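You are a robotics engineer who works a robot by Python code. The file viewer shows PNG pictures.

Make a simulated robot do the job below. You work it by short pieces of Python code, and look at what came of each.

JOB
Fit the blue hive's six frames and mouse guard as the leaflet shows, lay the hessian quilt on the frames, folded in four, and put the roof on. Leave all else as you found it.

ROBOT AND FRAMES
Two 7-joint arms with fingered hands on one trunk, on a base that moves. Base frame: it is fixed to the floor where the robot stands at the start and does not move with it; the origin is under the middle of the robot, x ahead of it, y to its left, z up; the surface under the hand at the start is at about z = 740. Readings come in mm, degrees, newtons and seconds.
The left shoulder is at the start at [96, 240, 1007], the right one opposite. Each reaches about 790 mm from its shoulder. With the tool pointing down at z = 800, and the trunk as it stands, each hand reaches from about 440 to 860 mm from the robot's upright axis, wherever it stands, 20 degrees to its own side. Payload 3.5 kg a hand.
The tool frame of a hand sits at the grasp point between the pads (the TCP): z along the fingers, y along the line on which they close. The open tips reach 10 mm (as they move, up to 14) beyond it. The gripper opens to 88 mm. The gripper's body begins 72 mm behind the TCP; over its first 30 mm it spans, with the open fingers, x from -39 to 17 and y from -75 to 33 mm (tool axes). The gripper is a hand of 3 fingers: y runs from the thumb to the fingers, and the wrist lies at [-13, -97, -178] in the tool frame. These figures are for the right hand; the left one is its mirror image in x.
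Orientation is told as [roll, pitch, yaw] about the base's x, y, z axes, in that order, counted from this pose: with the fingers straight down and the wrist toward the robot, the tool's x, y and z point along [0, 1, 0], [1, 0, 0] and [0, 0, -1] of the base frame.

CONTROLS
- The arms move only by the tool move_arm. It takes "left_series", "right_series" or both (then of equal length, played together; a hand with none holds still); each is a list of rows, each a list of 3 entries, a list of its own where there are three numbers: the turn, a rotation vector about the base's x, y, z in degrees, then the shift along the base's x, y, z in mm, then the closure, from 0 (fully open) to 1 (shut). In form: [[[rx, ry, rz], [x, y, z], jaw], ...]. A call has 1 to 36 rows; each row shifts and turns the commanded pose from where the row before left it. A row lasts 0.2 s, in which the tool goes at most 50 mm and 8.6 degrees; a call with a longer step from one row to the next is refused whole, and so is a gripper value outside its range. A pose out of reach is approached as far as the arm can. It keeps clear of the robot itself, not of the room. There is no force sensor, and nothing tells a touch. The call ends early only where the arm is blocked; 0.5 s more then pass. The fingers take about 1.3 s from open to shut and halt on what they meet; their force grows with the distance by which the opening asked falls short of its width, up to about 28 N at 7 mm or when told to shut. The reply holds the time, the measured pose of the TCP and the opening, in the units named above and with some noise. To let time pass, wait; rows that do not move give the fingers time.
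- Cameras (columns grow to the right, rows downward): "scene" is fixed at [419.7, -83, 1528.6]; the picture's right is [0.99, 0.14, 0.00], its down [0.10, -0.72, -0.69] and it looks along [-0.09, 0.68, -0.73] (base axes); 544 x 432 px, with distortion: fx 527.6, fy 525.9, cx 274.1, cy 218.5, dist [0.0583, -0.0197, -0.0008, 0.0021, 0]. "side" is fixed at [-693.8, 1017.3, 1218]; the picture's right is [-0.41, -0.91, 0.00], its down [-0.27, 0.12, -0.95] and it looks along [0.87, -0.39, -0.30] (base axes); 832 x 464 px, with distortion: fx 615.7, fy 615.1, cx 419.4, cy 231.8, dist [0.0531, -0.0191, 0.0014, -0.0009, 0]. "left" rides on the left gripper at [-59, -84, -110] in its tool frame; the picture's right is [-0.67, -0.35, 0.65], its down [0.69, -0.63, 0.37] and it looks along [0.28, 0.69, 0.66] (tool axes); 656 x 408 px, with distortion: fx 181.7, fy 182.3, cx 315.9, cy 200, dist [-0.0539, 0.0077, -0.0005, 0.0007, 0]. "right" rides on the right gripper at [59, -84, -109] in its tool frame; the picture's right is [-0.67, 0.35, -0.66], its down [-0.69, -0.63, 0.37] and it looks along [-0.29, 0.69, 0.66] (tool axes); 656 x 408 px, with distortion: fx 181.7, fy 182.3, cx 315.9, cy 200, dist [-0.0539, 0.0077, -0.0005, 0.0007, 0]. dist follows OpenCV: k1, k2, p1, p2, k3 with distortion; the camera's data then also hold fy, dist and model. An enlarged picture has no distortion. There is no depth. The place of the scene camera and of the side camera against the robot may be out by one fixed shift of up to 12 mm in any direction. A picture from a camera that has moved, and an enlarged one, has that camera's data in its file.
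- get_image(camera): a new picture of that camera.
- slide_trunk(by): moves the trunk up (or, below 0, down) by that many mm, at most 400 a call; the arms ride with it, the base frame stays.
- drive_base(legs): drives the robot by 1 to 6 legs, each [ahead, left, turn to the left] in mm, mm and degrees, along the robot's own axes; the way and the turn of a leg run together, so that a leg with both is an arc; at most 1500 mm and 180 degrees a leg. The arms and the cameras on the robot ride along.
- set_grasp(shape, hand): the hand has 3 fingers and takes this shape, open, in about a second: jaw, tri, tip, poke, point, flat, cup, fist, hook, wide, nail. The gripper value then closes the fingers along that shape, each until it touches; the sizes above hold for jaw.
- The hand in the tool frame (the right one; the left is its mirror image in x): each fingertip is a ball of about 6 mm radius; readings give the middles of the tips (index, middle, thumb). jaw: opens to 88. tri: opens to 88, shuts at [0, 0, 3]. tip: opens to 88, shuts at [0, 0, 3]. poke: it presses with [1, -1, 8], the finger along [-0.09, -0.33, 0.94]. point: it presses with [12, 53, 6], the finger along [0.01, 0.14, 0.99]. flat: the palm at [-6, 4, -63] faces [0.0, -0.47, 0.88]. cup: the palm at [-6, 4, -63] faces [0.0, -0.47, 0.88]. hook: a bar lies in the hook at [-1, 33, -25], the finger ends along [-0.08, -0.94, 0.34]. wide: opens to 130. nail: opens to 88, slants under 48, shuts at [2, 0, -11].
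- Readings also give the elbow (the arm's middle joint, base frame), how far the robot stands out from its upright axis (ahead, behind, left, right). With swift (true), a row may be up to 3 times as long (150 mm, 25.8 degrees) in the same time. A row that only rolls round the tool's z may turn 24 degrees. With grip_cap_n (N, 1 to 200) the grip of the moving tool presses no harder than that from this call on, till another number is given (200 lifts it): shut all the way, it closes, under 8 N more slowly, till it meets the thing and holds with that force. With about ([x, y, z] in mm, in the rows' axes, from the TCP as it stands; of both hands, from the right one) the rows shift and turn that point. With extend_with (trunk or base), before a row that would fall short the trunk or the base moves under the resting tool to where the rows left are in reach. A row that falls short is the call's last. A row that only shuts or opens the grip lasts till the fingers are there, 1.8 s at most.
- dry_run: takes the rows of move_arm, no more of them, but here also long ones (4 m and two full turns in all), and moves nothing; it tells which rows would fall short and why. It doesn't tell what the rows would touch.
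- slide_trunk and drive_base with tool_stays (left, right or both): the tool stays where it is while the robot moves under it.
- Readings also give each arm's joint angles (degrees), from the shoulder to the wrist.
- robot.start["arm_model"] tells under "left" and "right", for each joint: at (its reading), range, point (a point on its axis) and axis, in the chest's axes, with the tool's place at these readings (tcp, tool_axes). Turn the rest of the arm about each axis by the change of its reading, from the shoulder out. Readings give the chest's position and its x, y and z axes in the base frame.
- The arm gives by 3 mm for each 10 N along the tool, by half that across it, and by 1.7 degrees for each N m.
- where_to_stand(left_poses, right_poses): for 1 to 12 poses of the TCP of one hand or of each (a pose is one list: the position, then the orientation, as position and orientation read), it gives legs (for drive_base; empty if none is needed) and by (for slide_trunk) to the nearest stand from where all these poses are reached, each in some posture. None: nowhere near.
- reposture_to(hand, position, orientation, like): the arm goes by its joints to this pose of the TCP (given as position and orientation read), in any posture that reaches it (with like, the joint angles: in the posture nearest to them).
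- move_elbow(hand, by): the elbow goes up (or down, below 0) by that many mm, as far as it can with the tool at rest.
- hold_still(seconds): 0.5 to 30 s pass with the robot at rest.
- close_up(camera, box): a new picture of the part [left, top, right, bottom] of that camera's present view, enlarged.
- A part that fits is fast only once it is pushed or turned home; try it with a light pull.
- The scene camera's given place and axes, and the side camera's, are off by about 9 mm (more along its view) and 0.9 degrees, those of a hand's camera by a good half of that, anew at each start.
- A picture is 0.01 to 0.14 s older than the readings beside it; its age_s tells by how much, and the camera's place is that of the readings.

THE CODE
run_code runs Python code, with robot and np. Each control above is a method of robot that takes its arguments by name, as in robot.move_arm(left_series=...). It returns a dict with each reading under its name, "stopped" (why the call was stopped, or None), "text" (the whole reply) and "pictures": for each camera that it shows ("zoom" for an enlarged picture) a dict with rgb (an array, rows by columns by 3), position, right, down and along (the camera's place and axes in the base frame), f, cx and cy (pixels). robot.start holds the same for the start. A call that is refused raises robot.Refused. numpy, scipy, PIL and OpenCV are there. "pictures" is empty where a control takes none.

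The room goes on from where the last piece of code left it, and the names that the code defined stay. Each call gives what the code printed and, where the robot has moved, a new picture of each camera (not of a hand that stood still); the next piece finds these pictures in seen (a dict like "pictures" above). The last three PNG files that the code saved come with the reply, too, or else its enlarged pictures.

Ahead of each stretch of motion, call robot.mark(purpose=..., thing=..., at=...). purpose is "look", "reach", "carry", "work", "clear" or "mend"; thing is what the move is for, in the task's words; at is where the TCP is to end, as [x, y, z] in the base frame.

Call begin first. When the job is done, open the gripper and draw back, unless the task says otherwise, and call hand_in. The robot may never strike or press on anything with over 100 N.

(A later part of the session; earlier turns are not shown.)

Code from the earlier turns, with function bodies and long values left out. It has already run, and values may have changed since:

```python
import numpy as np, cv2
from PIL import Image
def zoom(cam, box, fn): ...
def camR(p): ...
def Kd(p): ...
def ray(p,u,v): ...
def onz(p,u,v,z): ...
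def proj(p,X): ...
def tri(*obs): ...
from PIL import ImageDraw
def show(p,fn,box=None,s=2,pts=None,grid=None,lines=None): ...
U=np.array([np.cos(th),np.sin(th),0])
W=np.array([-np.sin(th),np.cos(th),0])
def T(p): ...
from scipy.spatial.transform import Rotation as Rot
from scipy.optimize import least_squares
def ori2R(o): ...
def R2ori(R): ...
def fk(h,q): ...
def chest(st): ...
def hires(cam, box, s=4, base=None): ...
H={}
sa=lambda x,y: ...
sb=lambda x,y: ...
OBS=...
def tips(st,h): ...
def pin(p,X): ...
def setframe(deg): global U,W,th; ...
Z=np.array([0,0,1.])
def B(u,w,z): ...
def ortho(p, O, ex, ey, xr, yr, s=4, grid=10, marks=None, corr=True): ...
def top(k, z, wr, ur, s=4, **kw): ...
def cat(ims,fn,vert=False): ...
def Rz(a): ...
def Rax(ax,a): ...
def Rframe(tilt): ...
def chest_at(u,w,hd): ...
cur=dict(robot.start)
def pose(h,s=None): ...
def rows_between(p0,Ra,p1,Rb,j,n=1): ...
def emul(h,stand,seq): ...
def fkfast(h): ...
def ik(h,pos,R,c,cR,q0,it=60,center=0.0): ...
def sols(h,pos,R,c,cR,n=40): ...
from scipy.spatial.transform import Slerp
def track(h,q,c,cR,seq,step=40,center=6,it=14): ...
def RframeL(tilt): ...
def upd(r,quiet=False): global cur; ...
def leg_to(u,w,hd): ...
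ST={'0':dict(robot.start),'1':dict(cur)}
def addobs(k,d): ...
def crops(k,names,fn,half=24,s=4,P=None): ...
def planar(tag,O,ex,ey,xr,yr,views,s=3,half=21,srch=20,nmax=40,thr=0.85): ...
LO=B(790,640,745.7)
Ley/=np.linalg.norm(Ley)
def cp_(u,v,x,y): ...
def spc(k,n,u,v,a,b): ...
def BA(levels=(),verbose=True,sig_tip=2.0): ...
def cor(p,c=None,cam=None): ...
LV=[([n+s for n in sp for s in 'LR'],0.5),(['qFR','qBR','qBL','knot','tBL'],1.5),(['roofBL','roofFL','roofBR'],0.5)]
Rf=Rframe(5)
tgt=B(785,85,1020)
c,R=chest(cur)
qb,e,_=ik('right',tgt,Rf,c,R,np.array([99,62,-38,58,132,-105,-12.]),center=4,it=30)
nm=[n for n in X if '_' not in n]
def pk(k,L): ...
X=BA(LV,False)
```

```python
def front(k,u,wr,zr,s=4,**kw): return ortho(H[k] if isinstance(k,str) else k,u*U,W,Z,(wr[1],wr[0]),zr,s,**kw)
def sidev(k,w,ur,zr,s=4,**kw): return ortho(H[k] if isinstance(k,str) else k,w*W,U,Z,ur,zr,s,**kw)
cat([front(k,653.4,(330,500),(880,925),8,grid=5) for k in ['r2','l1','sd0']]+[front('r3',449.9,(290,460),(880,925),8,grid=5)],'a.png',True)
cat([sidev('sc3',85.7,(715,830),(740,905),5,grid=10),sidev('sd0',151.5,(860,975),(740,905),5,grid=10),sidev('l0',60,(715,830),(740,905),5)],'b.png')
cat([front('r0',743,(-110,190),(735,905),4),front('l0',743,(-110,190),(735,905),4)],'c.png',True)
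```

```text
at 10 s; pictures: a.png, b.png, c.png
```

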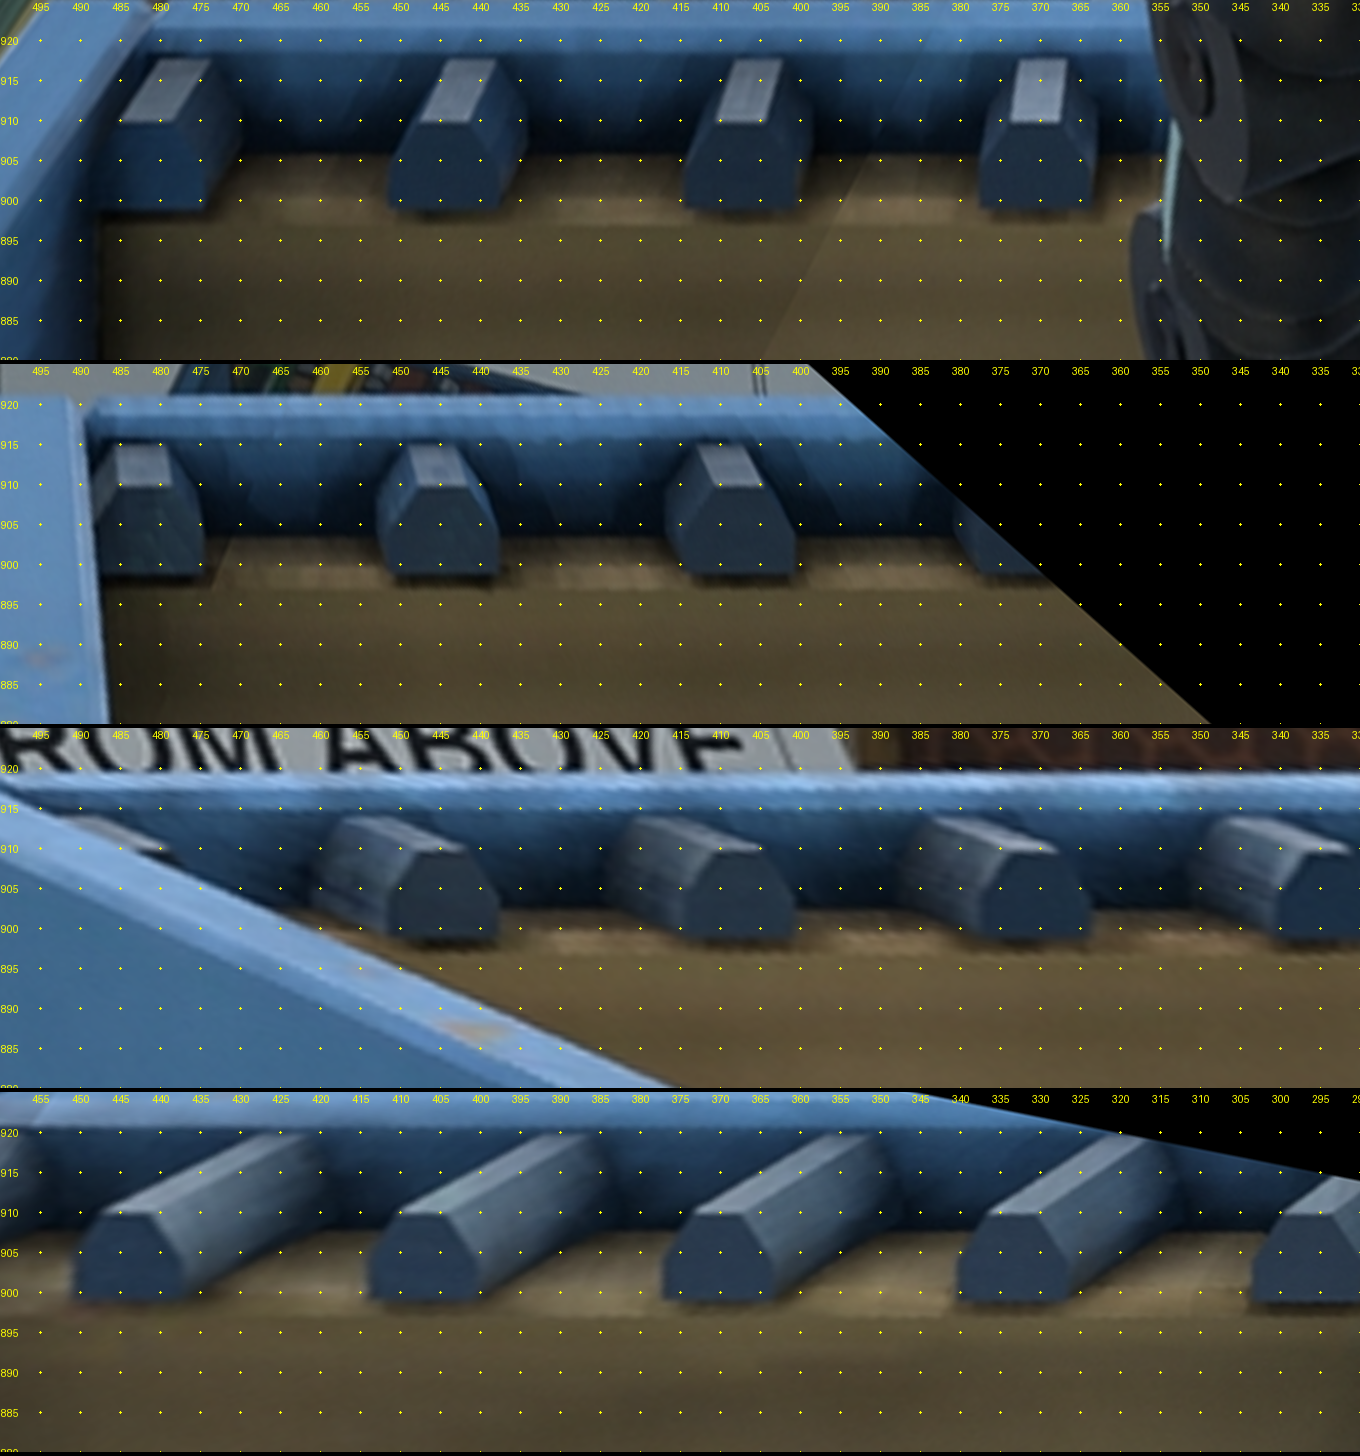

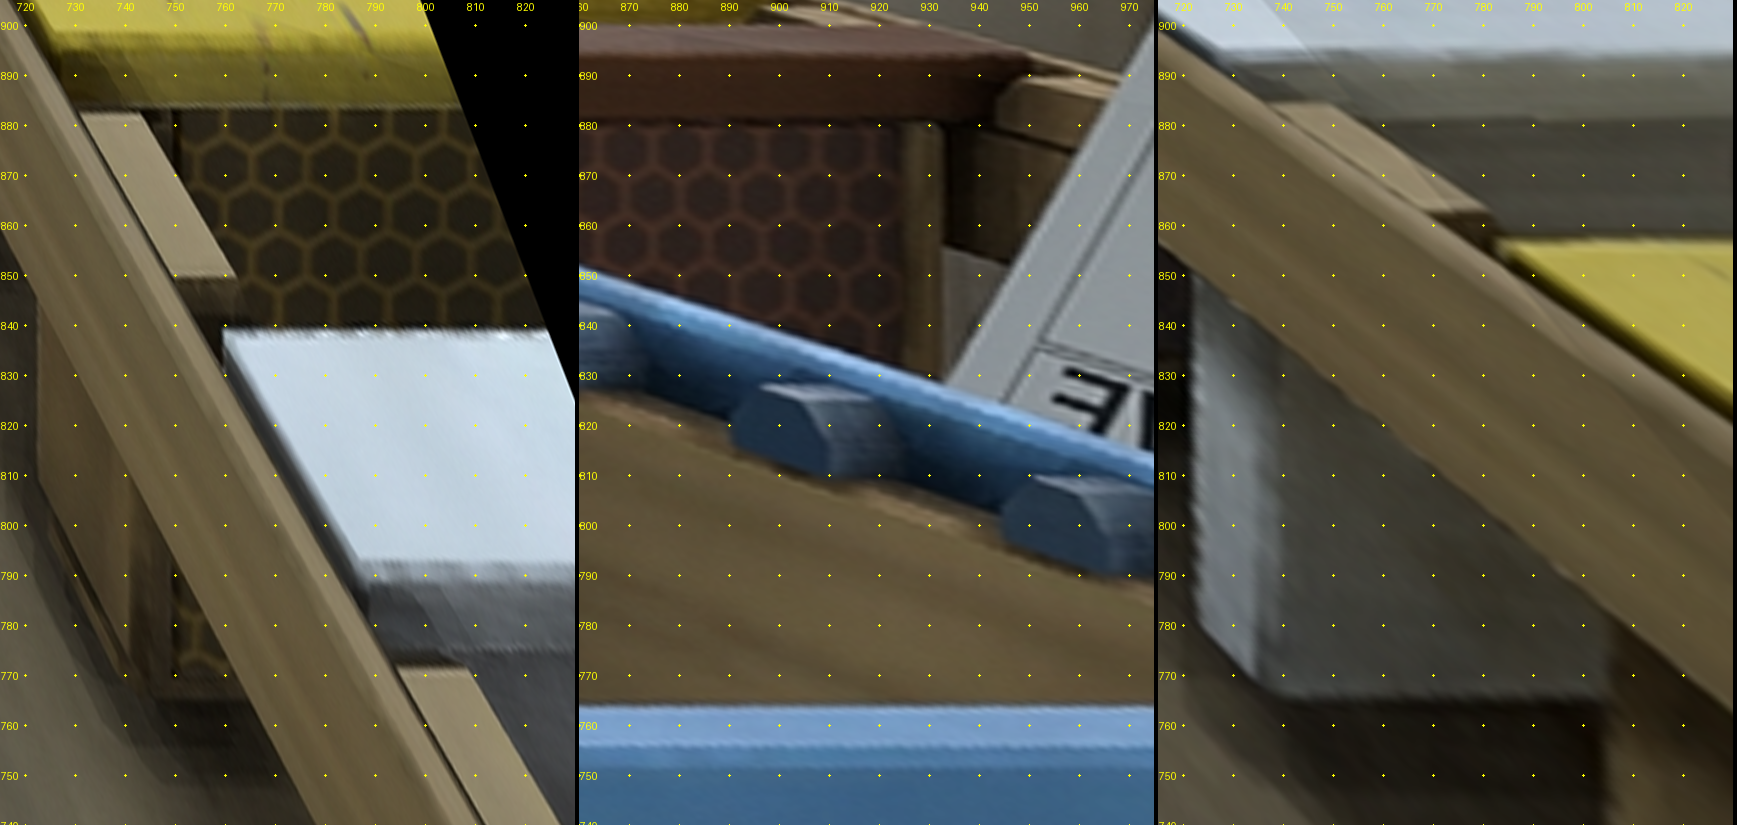

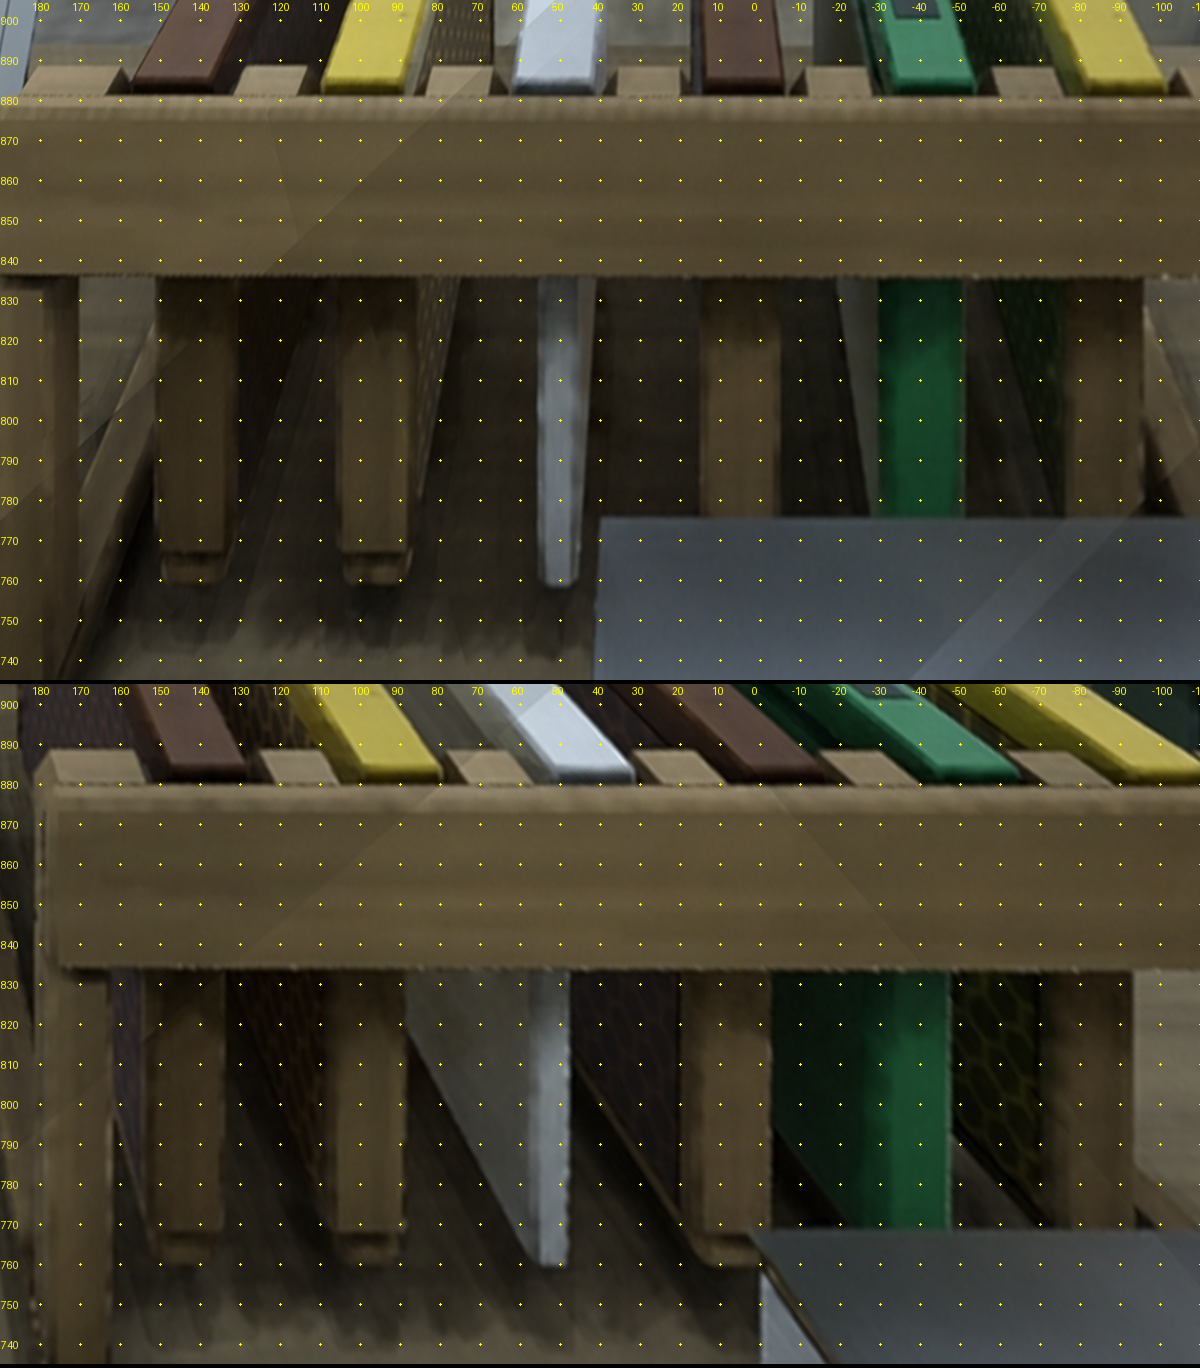

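```python
JAW={'left':0.0,'right':0.0}
def plan(h,wps,v=42,w=7.5,blend=25,start=None,ease=True,n=None):
    # wps: (position, R, jaw); corners rounded; returns rows
    p0,Ra=start if start else pose(h); P=[p0]+[np.array(a[0],float) for a in wps]; Rs=[Ra]+[a[1] for a in wps]; J=[JAW[h]]+[a[2] for a in wps]
    vs=[a[3] if len(a)>3 else v for a in wps]
    L=[max(np.linalg.norm(P[i+1]-P[i])/vs[i],np.degrees(Rot.from_matrix(Rs[i+1]@Rs[i].T).magnitude())/w,1e-3) for i in range(len(wps))]
    Tm=np.r_[0,np.cumsum(L)]; N=400; t=np.linspace(0,Tm[-1],N); P=np.array(P)
    Q=np.c_[[np.interp(t,Tm,P[:,k]) for k in range(3)]].T
    for i in range(1,len(wps)):
        b=blend[i-1] if isinstance(blend,(list,tuple)) else blend
        l0,l1=np.linalg.norm(P[i]-P[i-1]),np.linalg.norm(P[i+1]-P[i])
        if b<=0 or min(l0,l1)<1: continue
        f0,f1=min(.5,b/l0),min(.5,b/l1); t0,t1=Tm[i]-f0*L[i-1],Tm[i]+f1*L[i]; m=(t>t0)&(t<t1); s=((t[m]-t0)/(t1-t0))[:,None]
        Q[m]=(1-s)**2*(P[i]+(P[i-1]-P[i])*f0)+2*s*(1-s)*P[i]+s**2*(P[i]+(P[i+1]-P[i])*f1)
    sl=Slerp(Tm,Rot.from_matrix(np.array(Rs)))
    n0=n or int(np.ceil(Tm[-1]+(1.0 if ease and Tm[-1]>1.5 else 0)))
    for n in range(n0,60):
        wt=np.ones(n)
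        if ease and n>2: wt[0]=wt[-1]=0.5
        ts=np.r_[0,np.cumsum(wt)]/wt.sum()*Tm[-1]; ts[-1]=Tm[-1]
        pts=np.c_[[np.interp(ts,t,Q[:,k]) for k in range(3)]].T; Rr=sl(ts); rows=[]
        for i in range(n):
            rows.append([np.degrees((Rr[i+1]*Rr[i].inv()).as_rotvec()).tolist(),(pts[i+1]-pts[i]).tolist(),float(np.clip(np.interp(ts[i+1],Tm,J),0,1))])
        if max(np.linalg.norm(r[1]) for r in rows)<49 and max(np.linalg.norm(r[0]) for r in rows)<8.5: break
    return rows
def still(j,n=1): return [[[0,0,0],[0,0,0],float(j)] for _ in range(n)]
def run(left=None,right=None,quiet=False,**kw):
    a={}
    if left and right:
        m=max(len(left),len(right)); left=left+still(left[-1][2],m-len(left)); right=right+still(right[-1][2],m-len(right))
    if left: a['left_series']=left
    if right: a['right_series']=right
    r=robot.move_arm(**a,**kw)
    if left: JAW['left']=left[-1][2]
    if right: JAW['right']=right[-1][2]
    upd(r,True)
    if not quiet:
        print('stopped:',r.get('stopped'),'t',r.get('time'),'rows',len(left or right),'chest',T(cur['chest position']))
        for h in('left','right'):
            if h+'_series' in a: print(' ',h,'T',T(r[h+'_position']),'ori',r[h+'_orientation'],'gap',r[h+'_finger_gap'],'q',r[h+'_joint angles'],'elb',T(r[h+'_elbow']),'\n   tips',r[h+'_fingertips'])
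        ex=r['text'].split('time:')[0].strip()
        if ex: print('  NOTE',ex)
    return r
def dry(h,seq):
    p,R=pose(h); rows=[]
    for q,Rq in seq: rows+=rows_between(p,R,q,Rq,0.5); p,R=np.array(q),Rq
    return robot.dry_run(**{h+'_series':rows})['text']
RACK=dict(b0=141.5,y1=95.7,wh=50.0,b3=4.4,gr=-41.2,y5=-86.8); SLOT=[463.1,426.1,389.1,352.1,315.1,278.1]
JOBS=[('y1',1),('b0',2),('b3',3),('y5',4),('wh',5),('gr',0)]
for tilt in [5,0]:
    Rf=Rframe(tilt); seq=[]
    for n,s in JOBS:
        seq+=[(B(838,RACK[n],891),Rf),(B(838,RACK[n],1060),Rf),(B(551,SLOT[s],1065),Rf),(B(551,SLOT[s],908),Rf),(B(551,SLOT[s],960),Rf),(B(800,100,950),Rf)]
    print(tilt,dry('right',seq))
```

```text
Traceback (most recent call last):
  File "code31", line 54, in <module>
    print(tilt,dry('right',seq))
               ~~~^^^^^^^^^^^^^
  File "code31", line 47, in dry
    return robot.dry_run(**{h+'_series':rows})['text']
           ~~~~~~~~~~~~~^^^^^^^^^^^^^^^^^^^^^^
Refused: row 19 goes too far
at 10 s; pictures: scene, side
```

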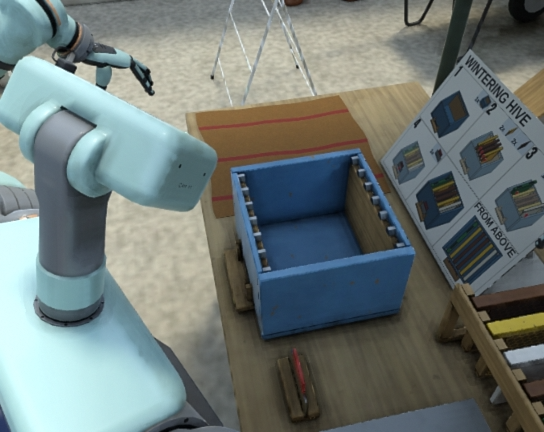

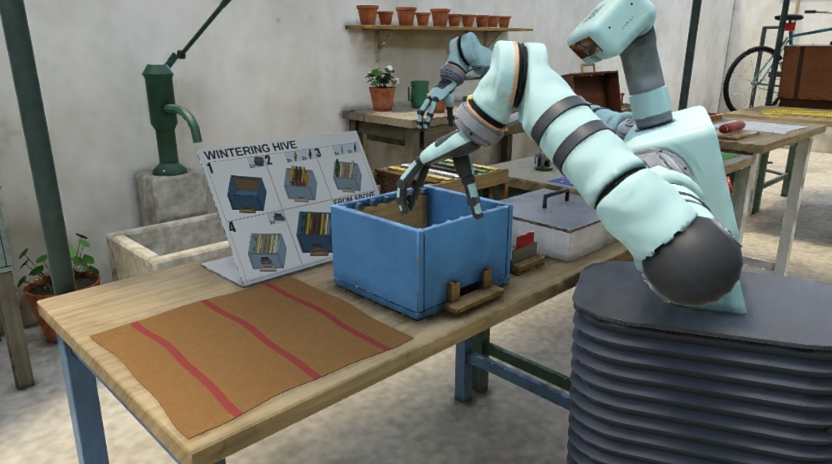

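```python
for tilt in [5,0]:
  for jj in [JOBS[:2],JOBS[2:4],JOBS[4:]]:
    Rf=Rframe(tilt); seq=[]
    for n,s in jj:
        seq+=[(B(838,RACK[n],891),Rf),(B(838,RACK[n],1060),Rf),(B(551,SLOT[s],1065),Rf),(B(551,SLOT[s],908),Rf),(B(551,SLOT[s],960),Rf),(B(800,100,950),Rf)]
    print(tilt,jj,dry('right',seq)[:330].split('\n')[0])
```

```text
5 [('y1', 1), ('b0', 2)] every row is in reach
5 [('b3', 3), ('y5', 4)] every row is in reach
5 [('wh', 5), ('gr', 0)] every row is in reach
0 [('y1', 1), ('b0', 2)] every row is in reach
0 [('b3', 3), ('y5', 4)] every row is in reach
0 [('wh', 5), ('gr', 0)] every row is in reach
at 10 s; pictures: scene, side
```

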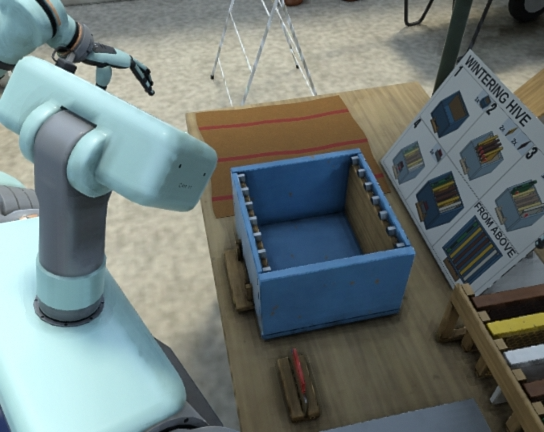

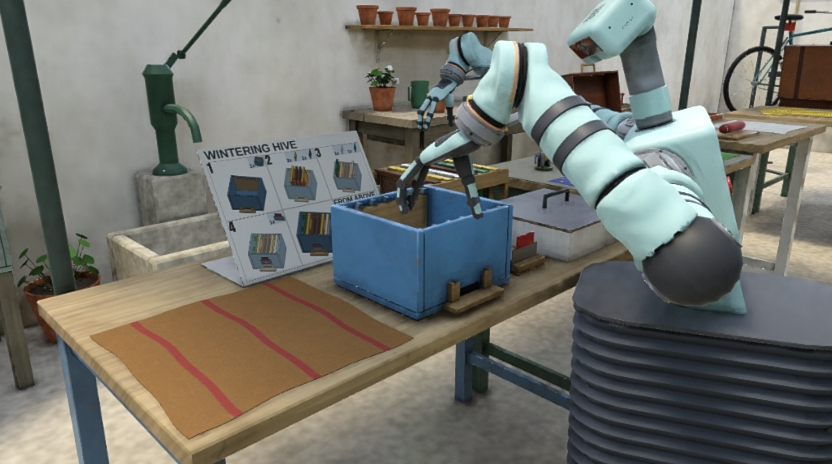

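```python
Rf=Rframe(3); GU=837.6; GZ=890.5
robot.mark(purpose='reach',thing='yellow frame',at=B(GU,RACK['y1'],GZ).tolist())
rows=plan('right',[(B(GU,RACK['y1'],935),Rf,0.6,30),(B(GU,RACK['y1'],GZ),Rf,0.6,14)],blend=18)
r=run(right=rows)
def snap(k,cam,box,s=4,fn=None):
    H[k]=hires(cam,box,s); ST[k]=dict(cur)
    if fn: Image.fromarray(H[k]['rgb']).save(fn)
snap('t','right',[230,130,400,300],4,'a.png')
z=zoom('side',[385,110,485,200],'b.png')
```

```text
stopped: None t 12.0 rows 8 chest [ 167.6  111.8 1016.2]
  right T [835.7  95.9 892.9] ori [-3.2, -0.2, 110.8] gap 33.3 q [81.4, 60.9, -33.4, 64.7, 127.7, -98.8, -18.1] elb [ 606.4 -157.7  989.3] 
   tips [[4.9, 24.5, 4.1], [-8.9, 22.4, 2.6], [0.6, -23.6, 2.7]]
b.png 5.12 times; it has an f, cx and cy of its own (461, 832, 3) 3152.8 336.1 623.6
at 12 s; pictures: scene, right, side, a.png, b.png
```

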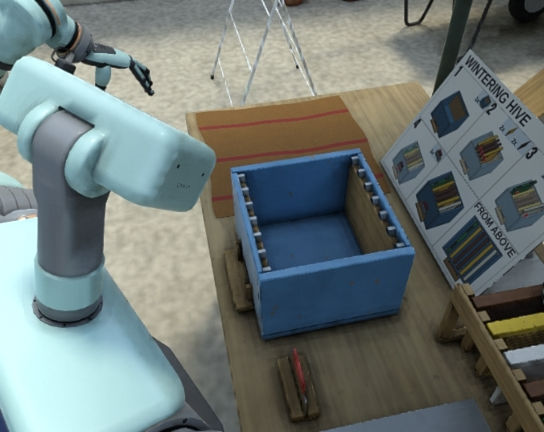

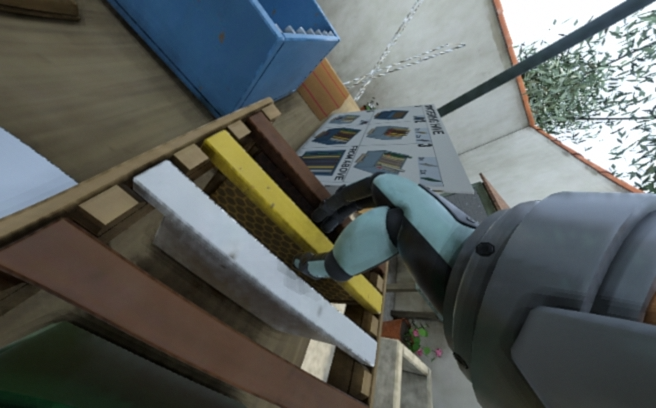

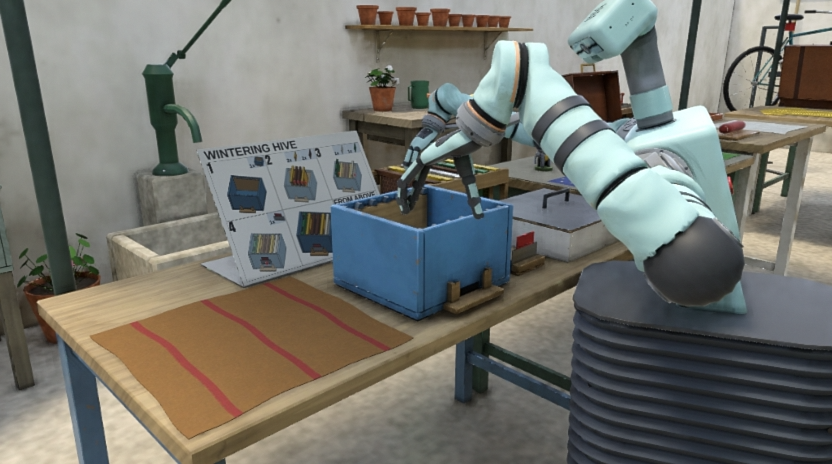

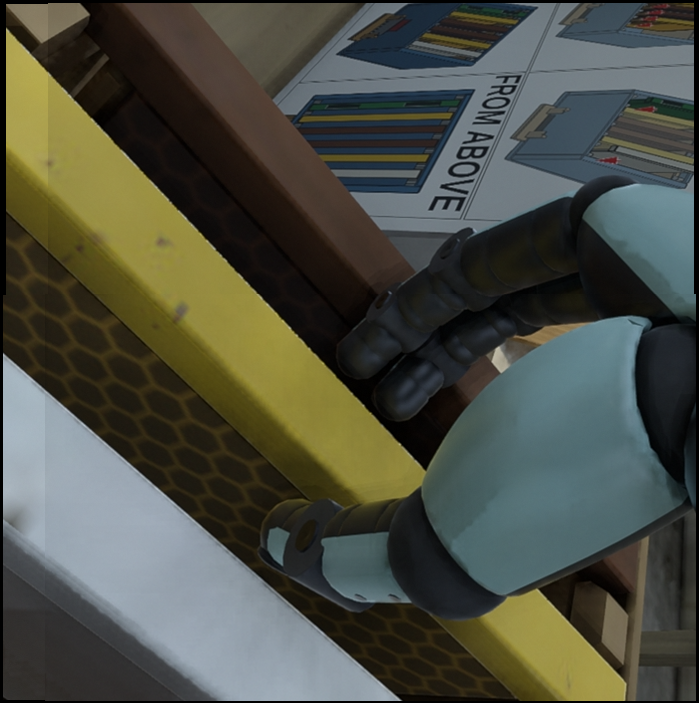

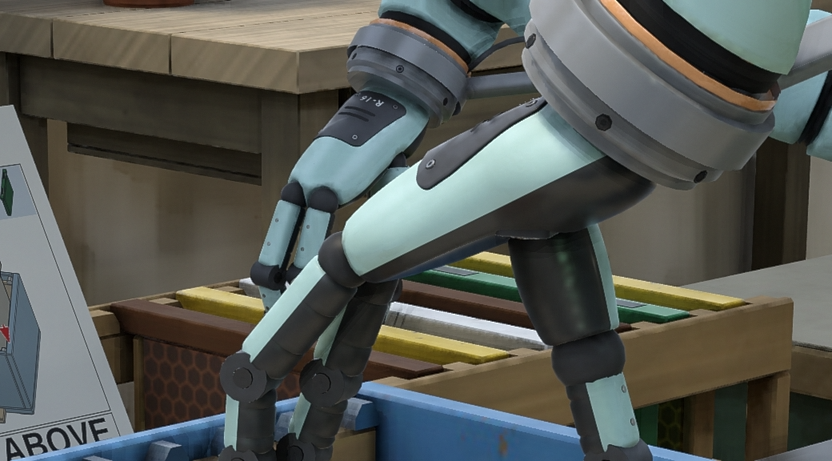

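```python
for k,s in [('r0','0'),('r1','1'),('r2','2'),('r3','3'),('t','t')]:
    p,R=pose('right',ST[s]); print(k,R.T@(H[k]['position']-p), np.degrees(Rot.from_matrix(camR(H[k])@R).as_rotvec()))
H['r4']=H['t']
top('r4',894.5,(60,160),(770,900),8).save('a.png')
r=upd(robot.hold_still(seconds=0.5)); print(r['right_fingertips'])
```

```text
r0 [  58.8  -83.1 -108.7] [  41.6  -46.9 -130.8]
r1 [  58.7  -83.1 -108.6] [  41.9  -46.8 -130.6]
r2 [  58.3  -83.2 -109.8] [  41.7  -46.7 -130.8]
r3 [  59.8  -83.2 -108.4] [  41.6  -46.9 -130.9]
t [  58.8  -85.  -110.1] [  41.6  -46.7 -131. ]
stopped: None t 12.5
left T [ 261.2  622.2 1006. ] ori [-0.1, 0.2, 45.0] gap 88.0 q [-24.4, 81.8, 83.6, 126.6, 134.0, -111.9, 62.6] elb [ -63.6  597.2 1013.8]
right T [835.9  95.8 892.8] ori [-3.2, -0.3, 110.8] gap 33.8 q [81.4, 60.9, -33.3, 64.7, 127.7, -98.7, -18.2] elb [ 608.1 -154.8  983.8]
base [106.4  83.7] 24.5 chest [ 167.8  111.7 1016.1] [0.6693, 0.6723, -0.3164] [-105.0, 350.0]
[[5.1, 22.5, 2.7], [-8.9, 22.4, 2.6], [-0.4, -24.1, 3.2]]
at 12 s; pictures: scene, side, a.png
```

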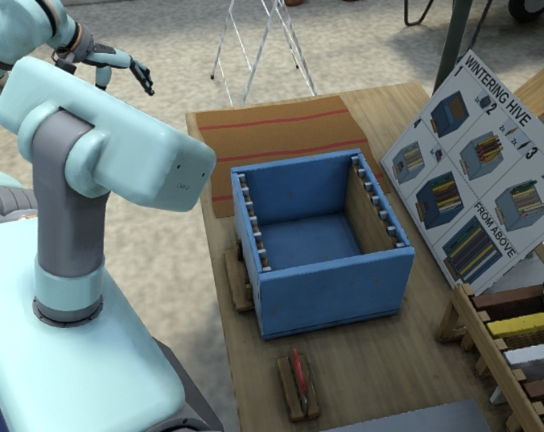

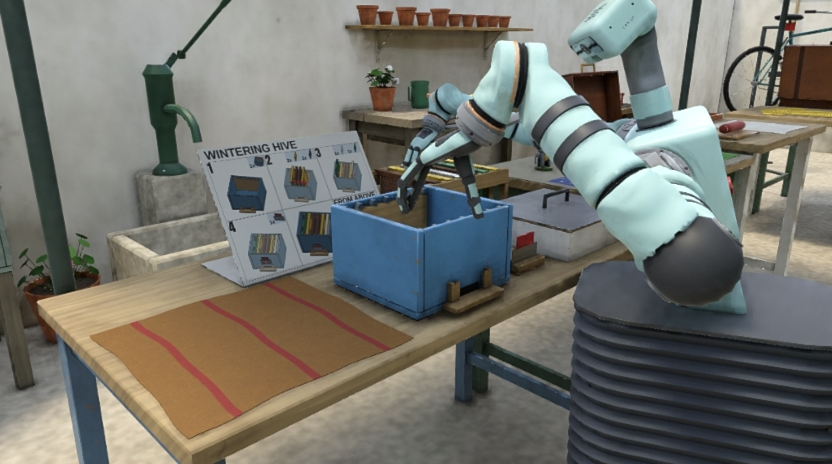

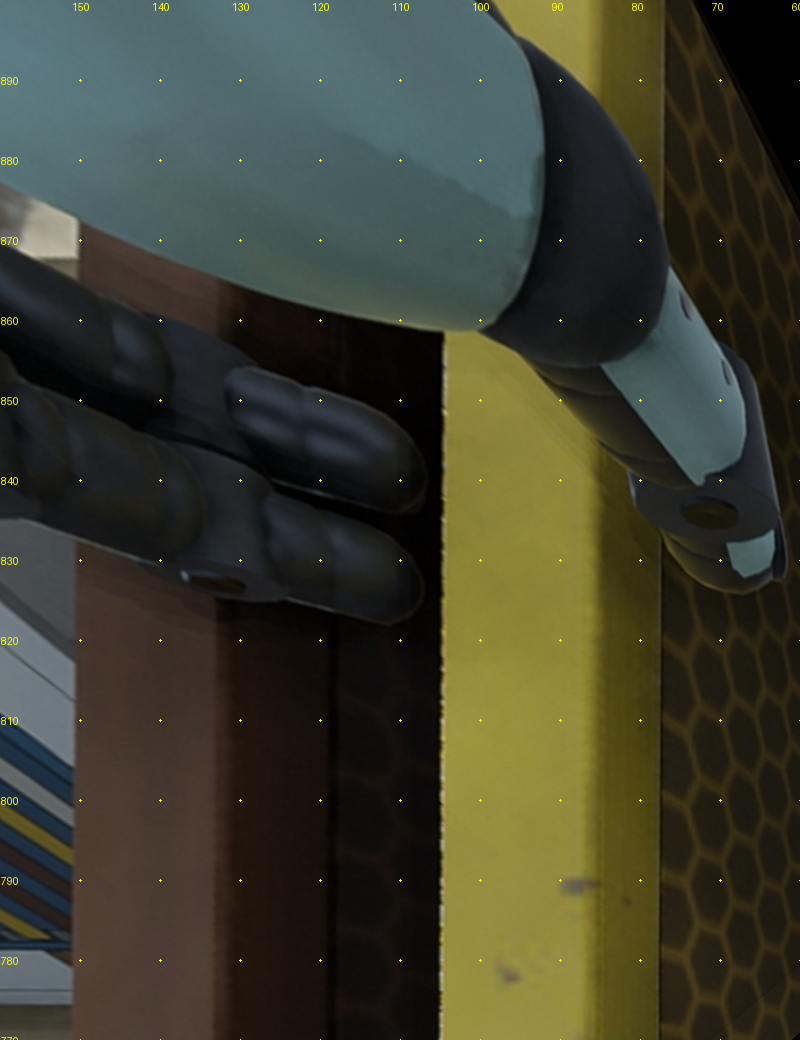

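```python
p,R=pose('right'); d=B(GU,RACK['y1'],GZ)-p
r=run(right=[[[0,0,0],d.tolist(),0.64]]+still(1.0,1))
G=dict(cur)
robot.mark(purpose='carry',thing='yellow frame',at=B(550.8,SLOT[1],907.5).tolist())
p,R=pose('right')
r=run(right=plan('right',[(p+np.array([0,0,60]),R,1.0,22)]))
snap('t','right',[130,90,420,360],3,'a.png')
```

```text
stopped: None t 13.6 rows 2 chest [ 168.3  111.4 1014.5]
  right T [837.5  96.6 889.2] ori [-3.1, 0.1, 110.9] gap 19.4 q [81.4, 60.6, -33.5, 64.2, 127.5, -98.8, -18.5] elb [ 613.1 -156.2  984.3] 
   tips [[6.2, 13.4, 1.8], [-9.0, 15.3, 1.7], [0.8, -12.7, 1.1]]
stopped: None t 14.8 rows 4 chest [ 168.8  111.9 1015.3]
  right T [837.2  97.  948.9] ori [-3.0, 0.2, 110.8] gap 17.6 q [89.6, 61.0, -34.8, 60.2, 132.1, -106.4, -13.5] elb [ 614.1 -141.8 1020.9] 
   tips [[7.1, 14.0, 3.0], [-8.2, 15.1, 3.0], [0.8, -12.7, 1.1]]
at 15 s; pictures: scene, right, side, a.png
```

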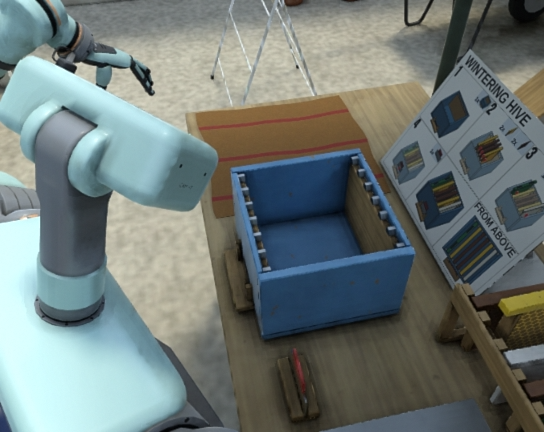

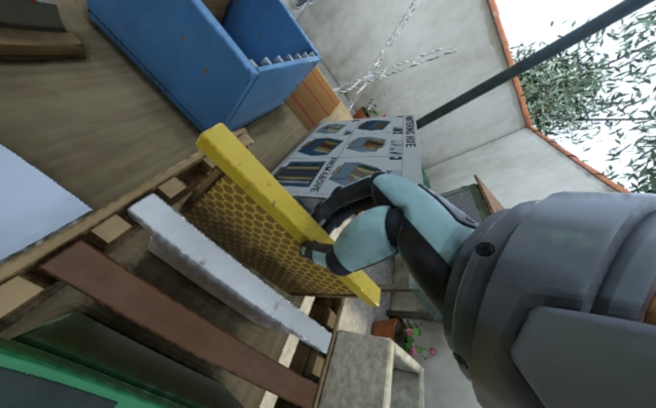

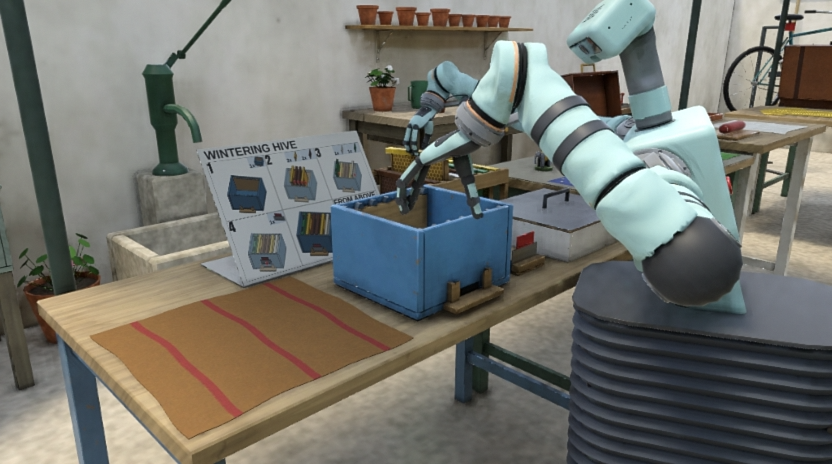

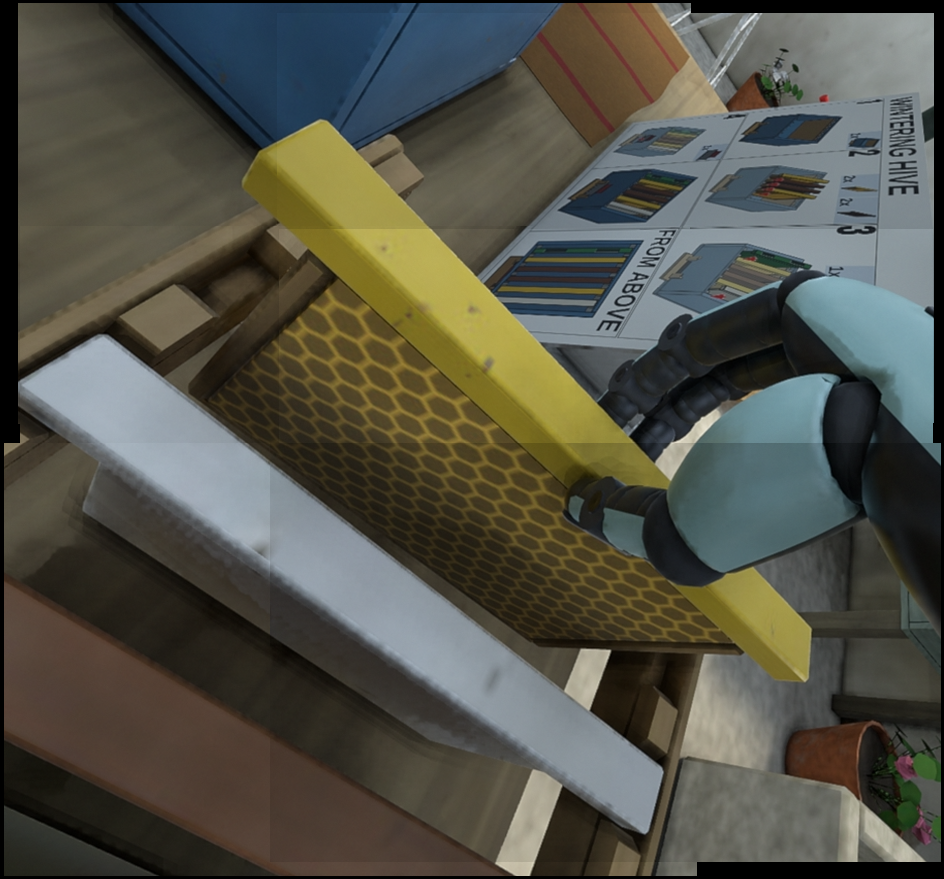

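```python
top('t',954.3,(55,140),(715,965),5).save('a.png')
snap('t2','scene',[470,270,544,380],5,'b.png')
z=zoom('side',[375,125,485,195],'c.png')
```

```text
c.png 6.58 times; it has an f, cx and cy of its own (461, 832, 3) 4053.1 346.1 703.1
at 15 s; pictures: a.png, b.png, c.png
```

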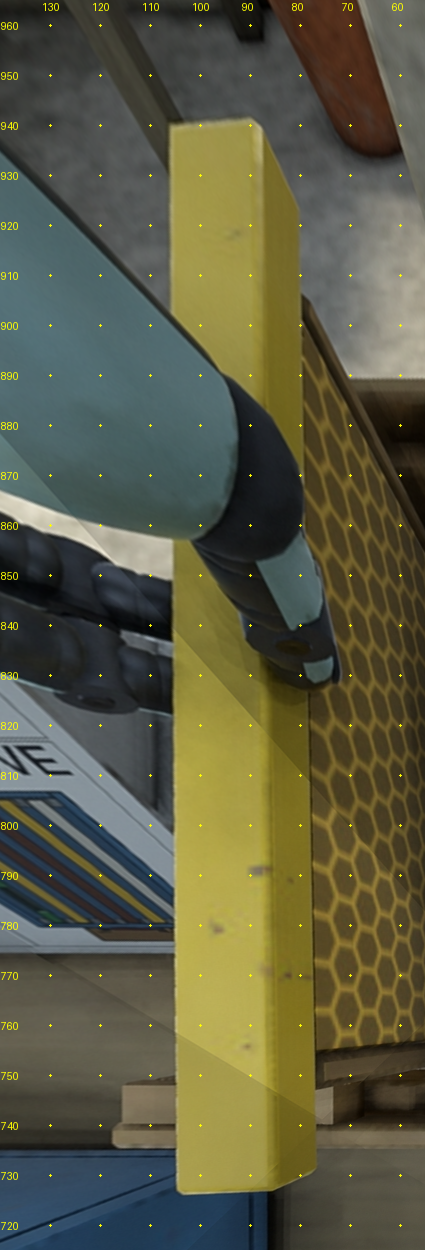

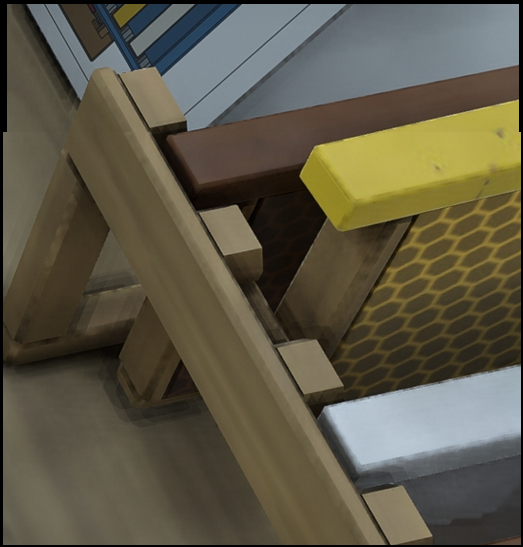

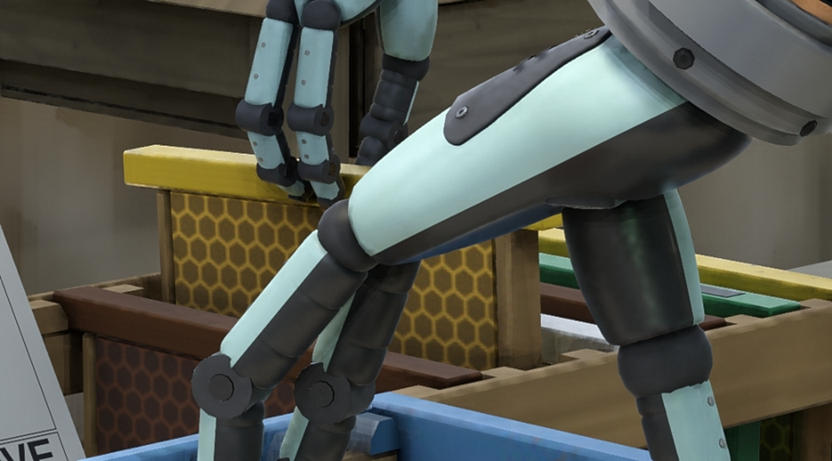

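```python
from scipy.spatial import ConvexHull
from scipy.ndimage import map_coordinates
import itertools
def bbox(c,hs,b):
    V=[]
    for s in itertools.product([-1,1],repeat=3):
        for k in range(3):
            d=np.array(hs,float)-b; d[k]+=b; V.append(np.array(c)+np.array(s)*d)
    return np.array(V)
RB=lambda: np.c_[U,W,Z]
def FRAME(kind='comb'):
    return [bbox((0,0,-6.25),(112,10,6.25),1.3), bbox((0,0,-74.3),(94.3,{'comb':10,'wh':5,'gr':10}[kind],62),1.3)]
def xf(x,V): return (V@Rot.from_rotvec(np.radians(x[3:])).as_matrix().T+x[:3])@RB().T
def sil(p,x,V,step=8):
    uv,_=pin(p,xf(x,V)); hv=ConvexHull(uv).vertices; M=[];Nn=[]
    for a,b in zip(hv,np.roll(hv,-1)):
        L=np.linalg.norm(uv[b]-uv[a])
        if L<7: continue
        t=(uv[b]-uv[a])/L
        for s in (np.arange(max(2,int(L/step)))+.5)/max(2,int(L/step)): M.append(V[a]+(V[b]-V[a])*s); Nn.append([t[1],-t[0]])
    return np.array(M),np.array(Nn),uv[hv]
def overlay(k,x,parts,box=None,s=1):
    p=cor(H[k]); im=Image.fromarray(p['rgb']); pts=[]
    if s!=1: im=im.resize((int(im.width*s),int(im.height*s)),Image.BICUBIC)
    d=ImageDraw.Draw(im)
    for V in parts:
        h=(sil(p,x,V)[2]+.5)*s-.5; d.line([tuple(a) for a in h]+[tuple(h[0])],fill=(255,0,255),width=1); pts.append(h)
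    pts=np.vstack(pts); lo=np.maximum(pts.min(0)-25,0); hi=np.minimum(pts.max(0)+25,[im.width,im.height])
    return im.crop([int(lo[0]),int(lo[1]),int(hi[0]),int(hi[1])])
def fitsil(views,x0,parts,keep=None,radii=(12,8,5,3,3),prior=(20,20,20,10,10,10),verbose=True):
    x=np.array(x0,float); P={k:cor(H[k]) for k in views}
    LAB={k:cv2.GaussianBlur(cv2.cvtColor(H[k]['rgb'],cv2.COLOR_RGB2LAB).astype(np.float32),(0,0),0.9) for k in views}
    for rad in radii:
        obs=[]
        for k in views:
            p=P[k]; hulls=[sil(p,x,V) for V in parts]
            for i,(M,Nn,hh) in enumerate(hulls):
                uv,dep=pin(p,xf(x,M)); ok=np.ones(len(M),bool) if keep is None else keep(k,i,M)
                for j in range(i): ok&=np.array([cv2.pointPolygonTest(hulls[j][2].astype(np.float32),(float(a),float(b)),True)<-4 for a,b in uv])
                ok&=(uv[:,0]>rad+8)&(uv[:,1]>rad+8)&(uv[:,0]<LAB[k].shape[1]-rad-8)&(uv[:,1]<LAB[k].shape[0]-rad-8)
                if not ok.any(): continue
                M,Nn,uv,dep=M[ok],Nn[ok],uv[ok],dep[ok]; ts=np.arange(-rad-1,rad+1.01,.5); Tn=np.c_[-Nn[:,1],Nn[:,0]]; prof=0
                for o in(-2,0,2):
                    q=uv[:,None]+ts[None,:,None]*Nn[:,None]+o*Tn[:,None]
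                    prof=prof+np.stack([map_coordinates(LAB[k][...,c],[q[...,1],q[...,0]],order=1) for c in range(3)],-1)/3
                g=np.linalg.norm((prof[:,4:]-prof[:,:-4])*[0.6,1.3,1.3],axis=2); tt=ts[2:-2]; j=(g*np.exp(-.5*(tt/rad)**2)).argmax(1); gm=g[np.arange(len(j)),j]; m=(gm>4)&(j>0)&(j<len(tt)-1)
                obs.append((k,M[m],Nn[m],uv[m]+tt[j[m],None]*Nn[m],np.clip(gm[m]/15,.3,1)))
        def f(y): return np.concatenate([((pin(P[k],xf(y,M))[0]-t)*Nn).sum(1)*w for k,M,Nn,t,w in obs if len(M)]+[(y-x0)/np.array(prior)])
        s=least_squares(f,x,loss='cauchy',f_scale=max(0.7,rad/5)); x=s.x
    if verbose: print('fit',np.round(x,2).tolist(),'n',len(s.fun),'med',round(float(np.median(np.abs(s.fun))),2))
    return x
def fitpts(obs,x0):
    f=lambda y:np.concatenate([pin(cor(H[k]),xf(y,np.array([m],float)))[0][0]-uv for k,m,uv in obs]+[(y-x0)/50])
    s=least_squares(f,x0); print('pts',np.round(s.x,2).tolist(),np.round(s.fun[:-6]).tolist()); return s.x
z['cam']='side'; H['t3']=z
xF=fitpts([('t',(-111.4,9.4,-.6),(326,120)),('t',(-111.4,-9.4,-.6),(261,151)),('t',(-111.4,-9.4,-12),(243,184)),('t',(111.4,9.4,-.6),(811,630)),('t',(111.4,-9.4,-.6),(808,680)),('t',(111.4,-9.4,-12),(781,678)),
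 ('t2',(-111.4,9.4,-.6),(316,146)),('t2',(-111.4,-9.4,-12),(338,230)),('t2',(-111.4,9.4,-12),(300,177)),('t3',(111.4,9.4,-.6),(124,152)),('t3',(111.4,9.4,-12),(125,184))],np.array([838,96,954,0,0,0.]))
kp=lambda k,i,M:(np.abs(M[:,0])>35)&(M[:,2]>-50)
xF=fitsil(['t','t2','t3'],xF,FRAME(),kp,radii=(6,4,3))
overlay('t',xF,FRAME(),s=1.5).save('a.png'); overlay('t2',xF,FRAME(),s=2).save('b.png'); overlay('t3',xF,FRAME(),s=1.5).save('c.png')
```

```text
pts [839.51, 98.09, 952.9, -3.25, 2.4, 2.69] [-0.0, 1.0, 2.0, 2.0, 1.0, -1.0, -2.0, -4.0, -1.0, -0.0, -3.0, 1.0, -2.0, 2.0, 3.0, -0.0, 1.0, -2.0, 1.0, -1.0, 2.0, -6.0]
fit [839.11, 97.15, 952.72, 2.68, 2.58, 2.36] n 249 med 0.65
at 15 s; pictures: a.png, b.png, c.png
```

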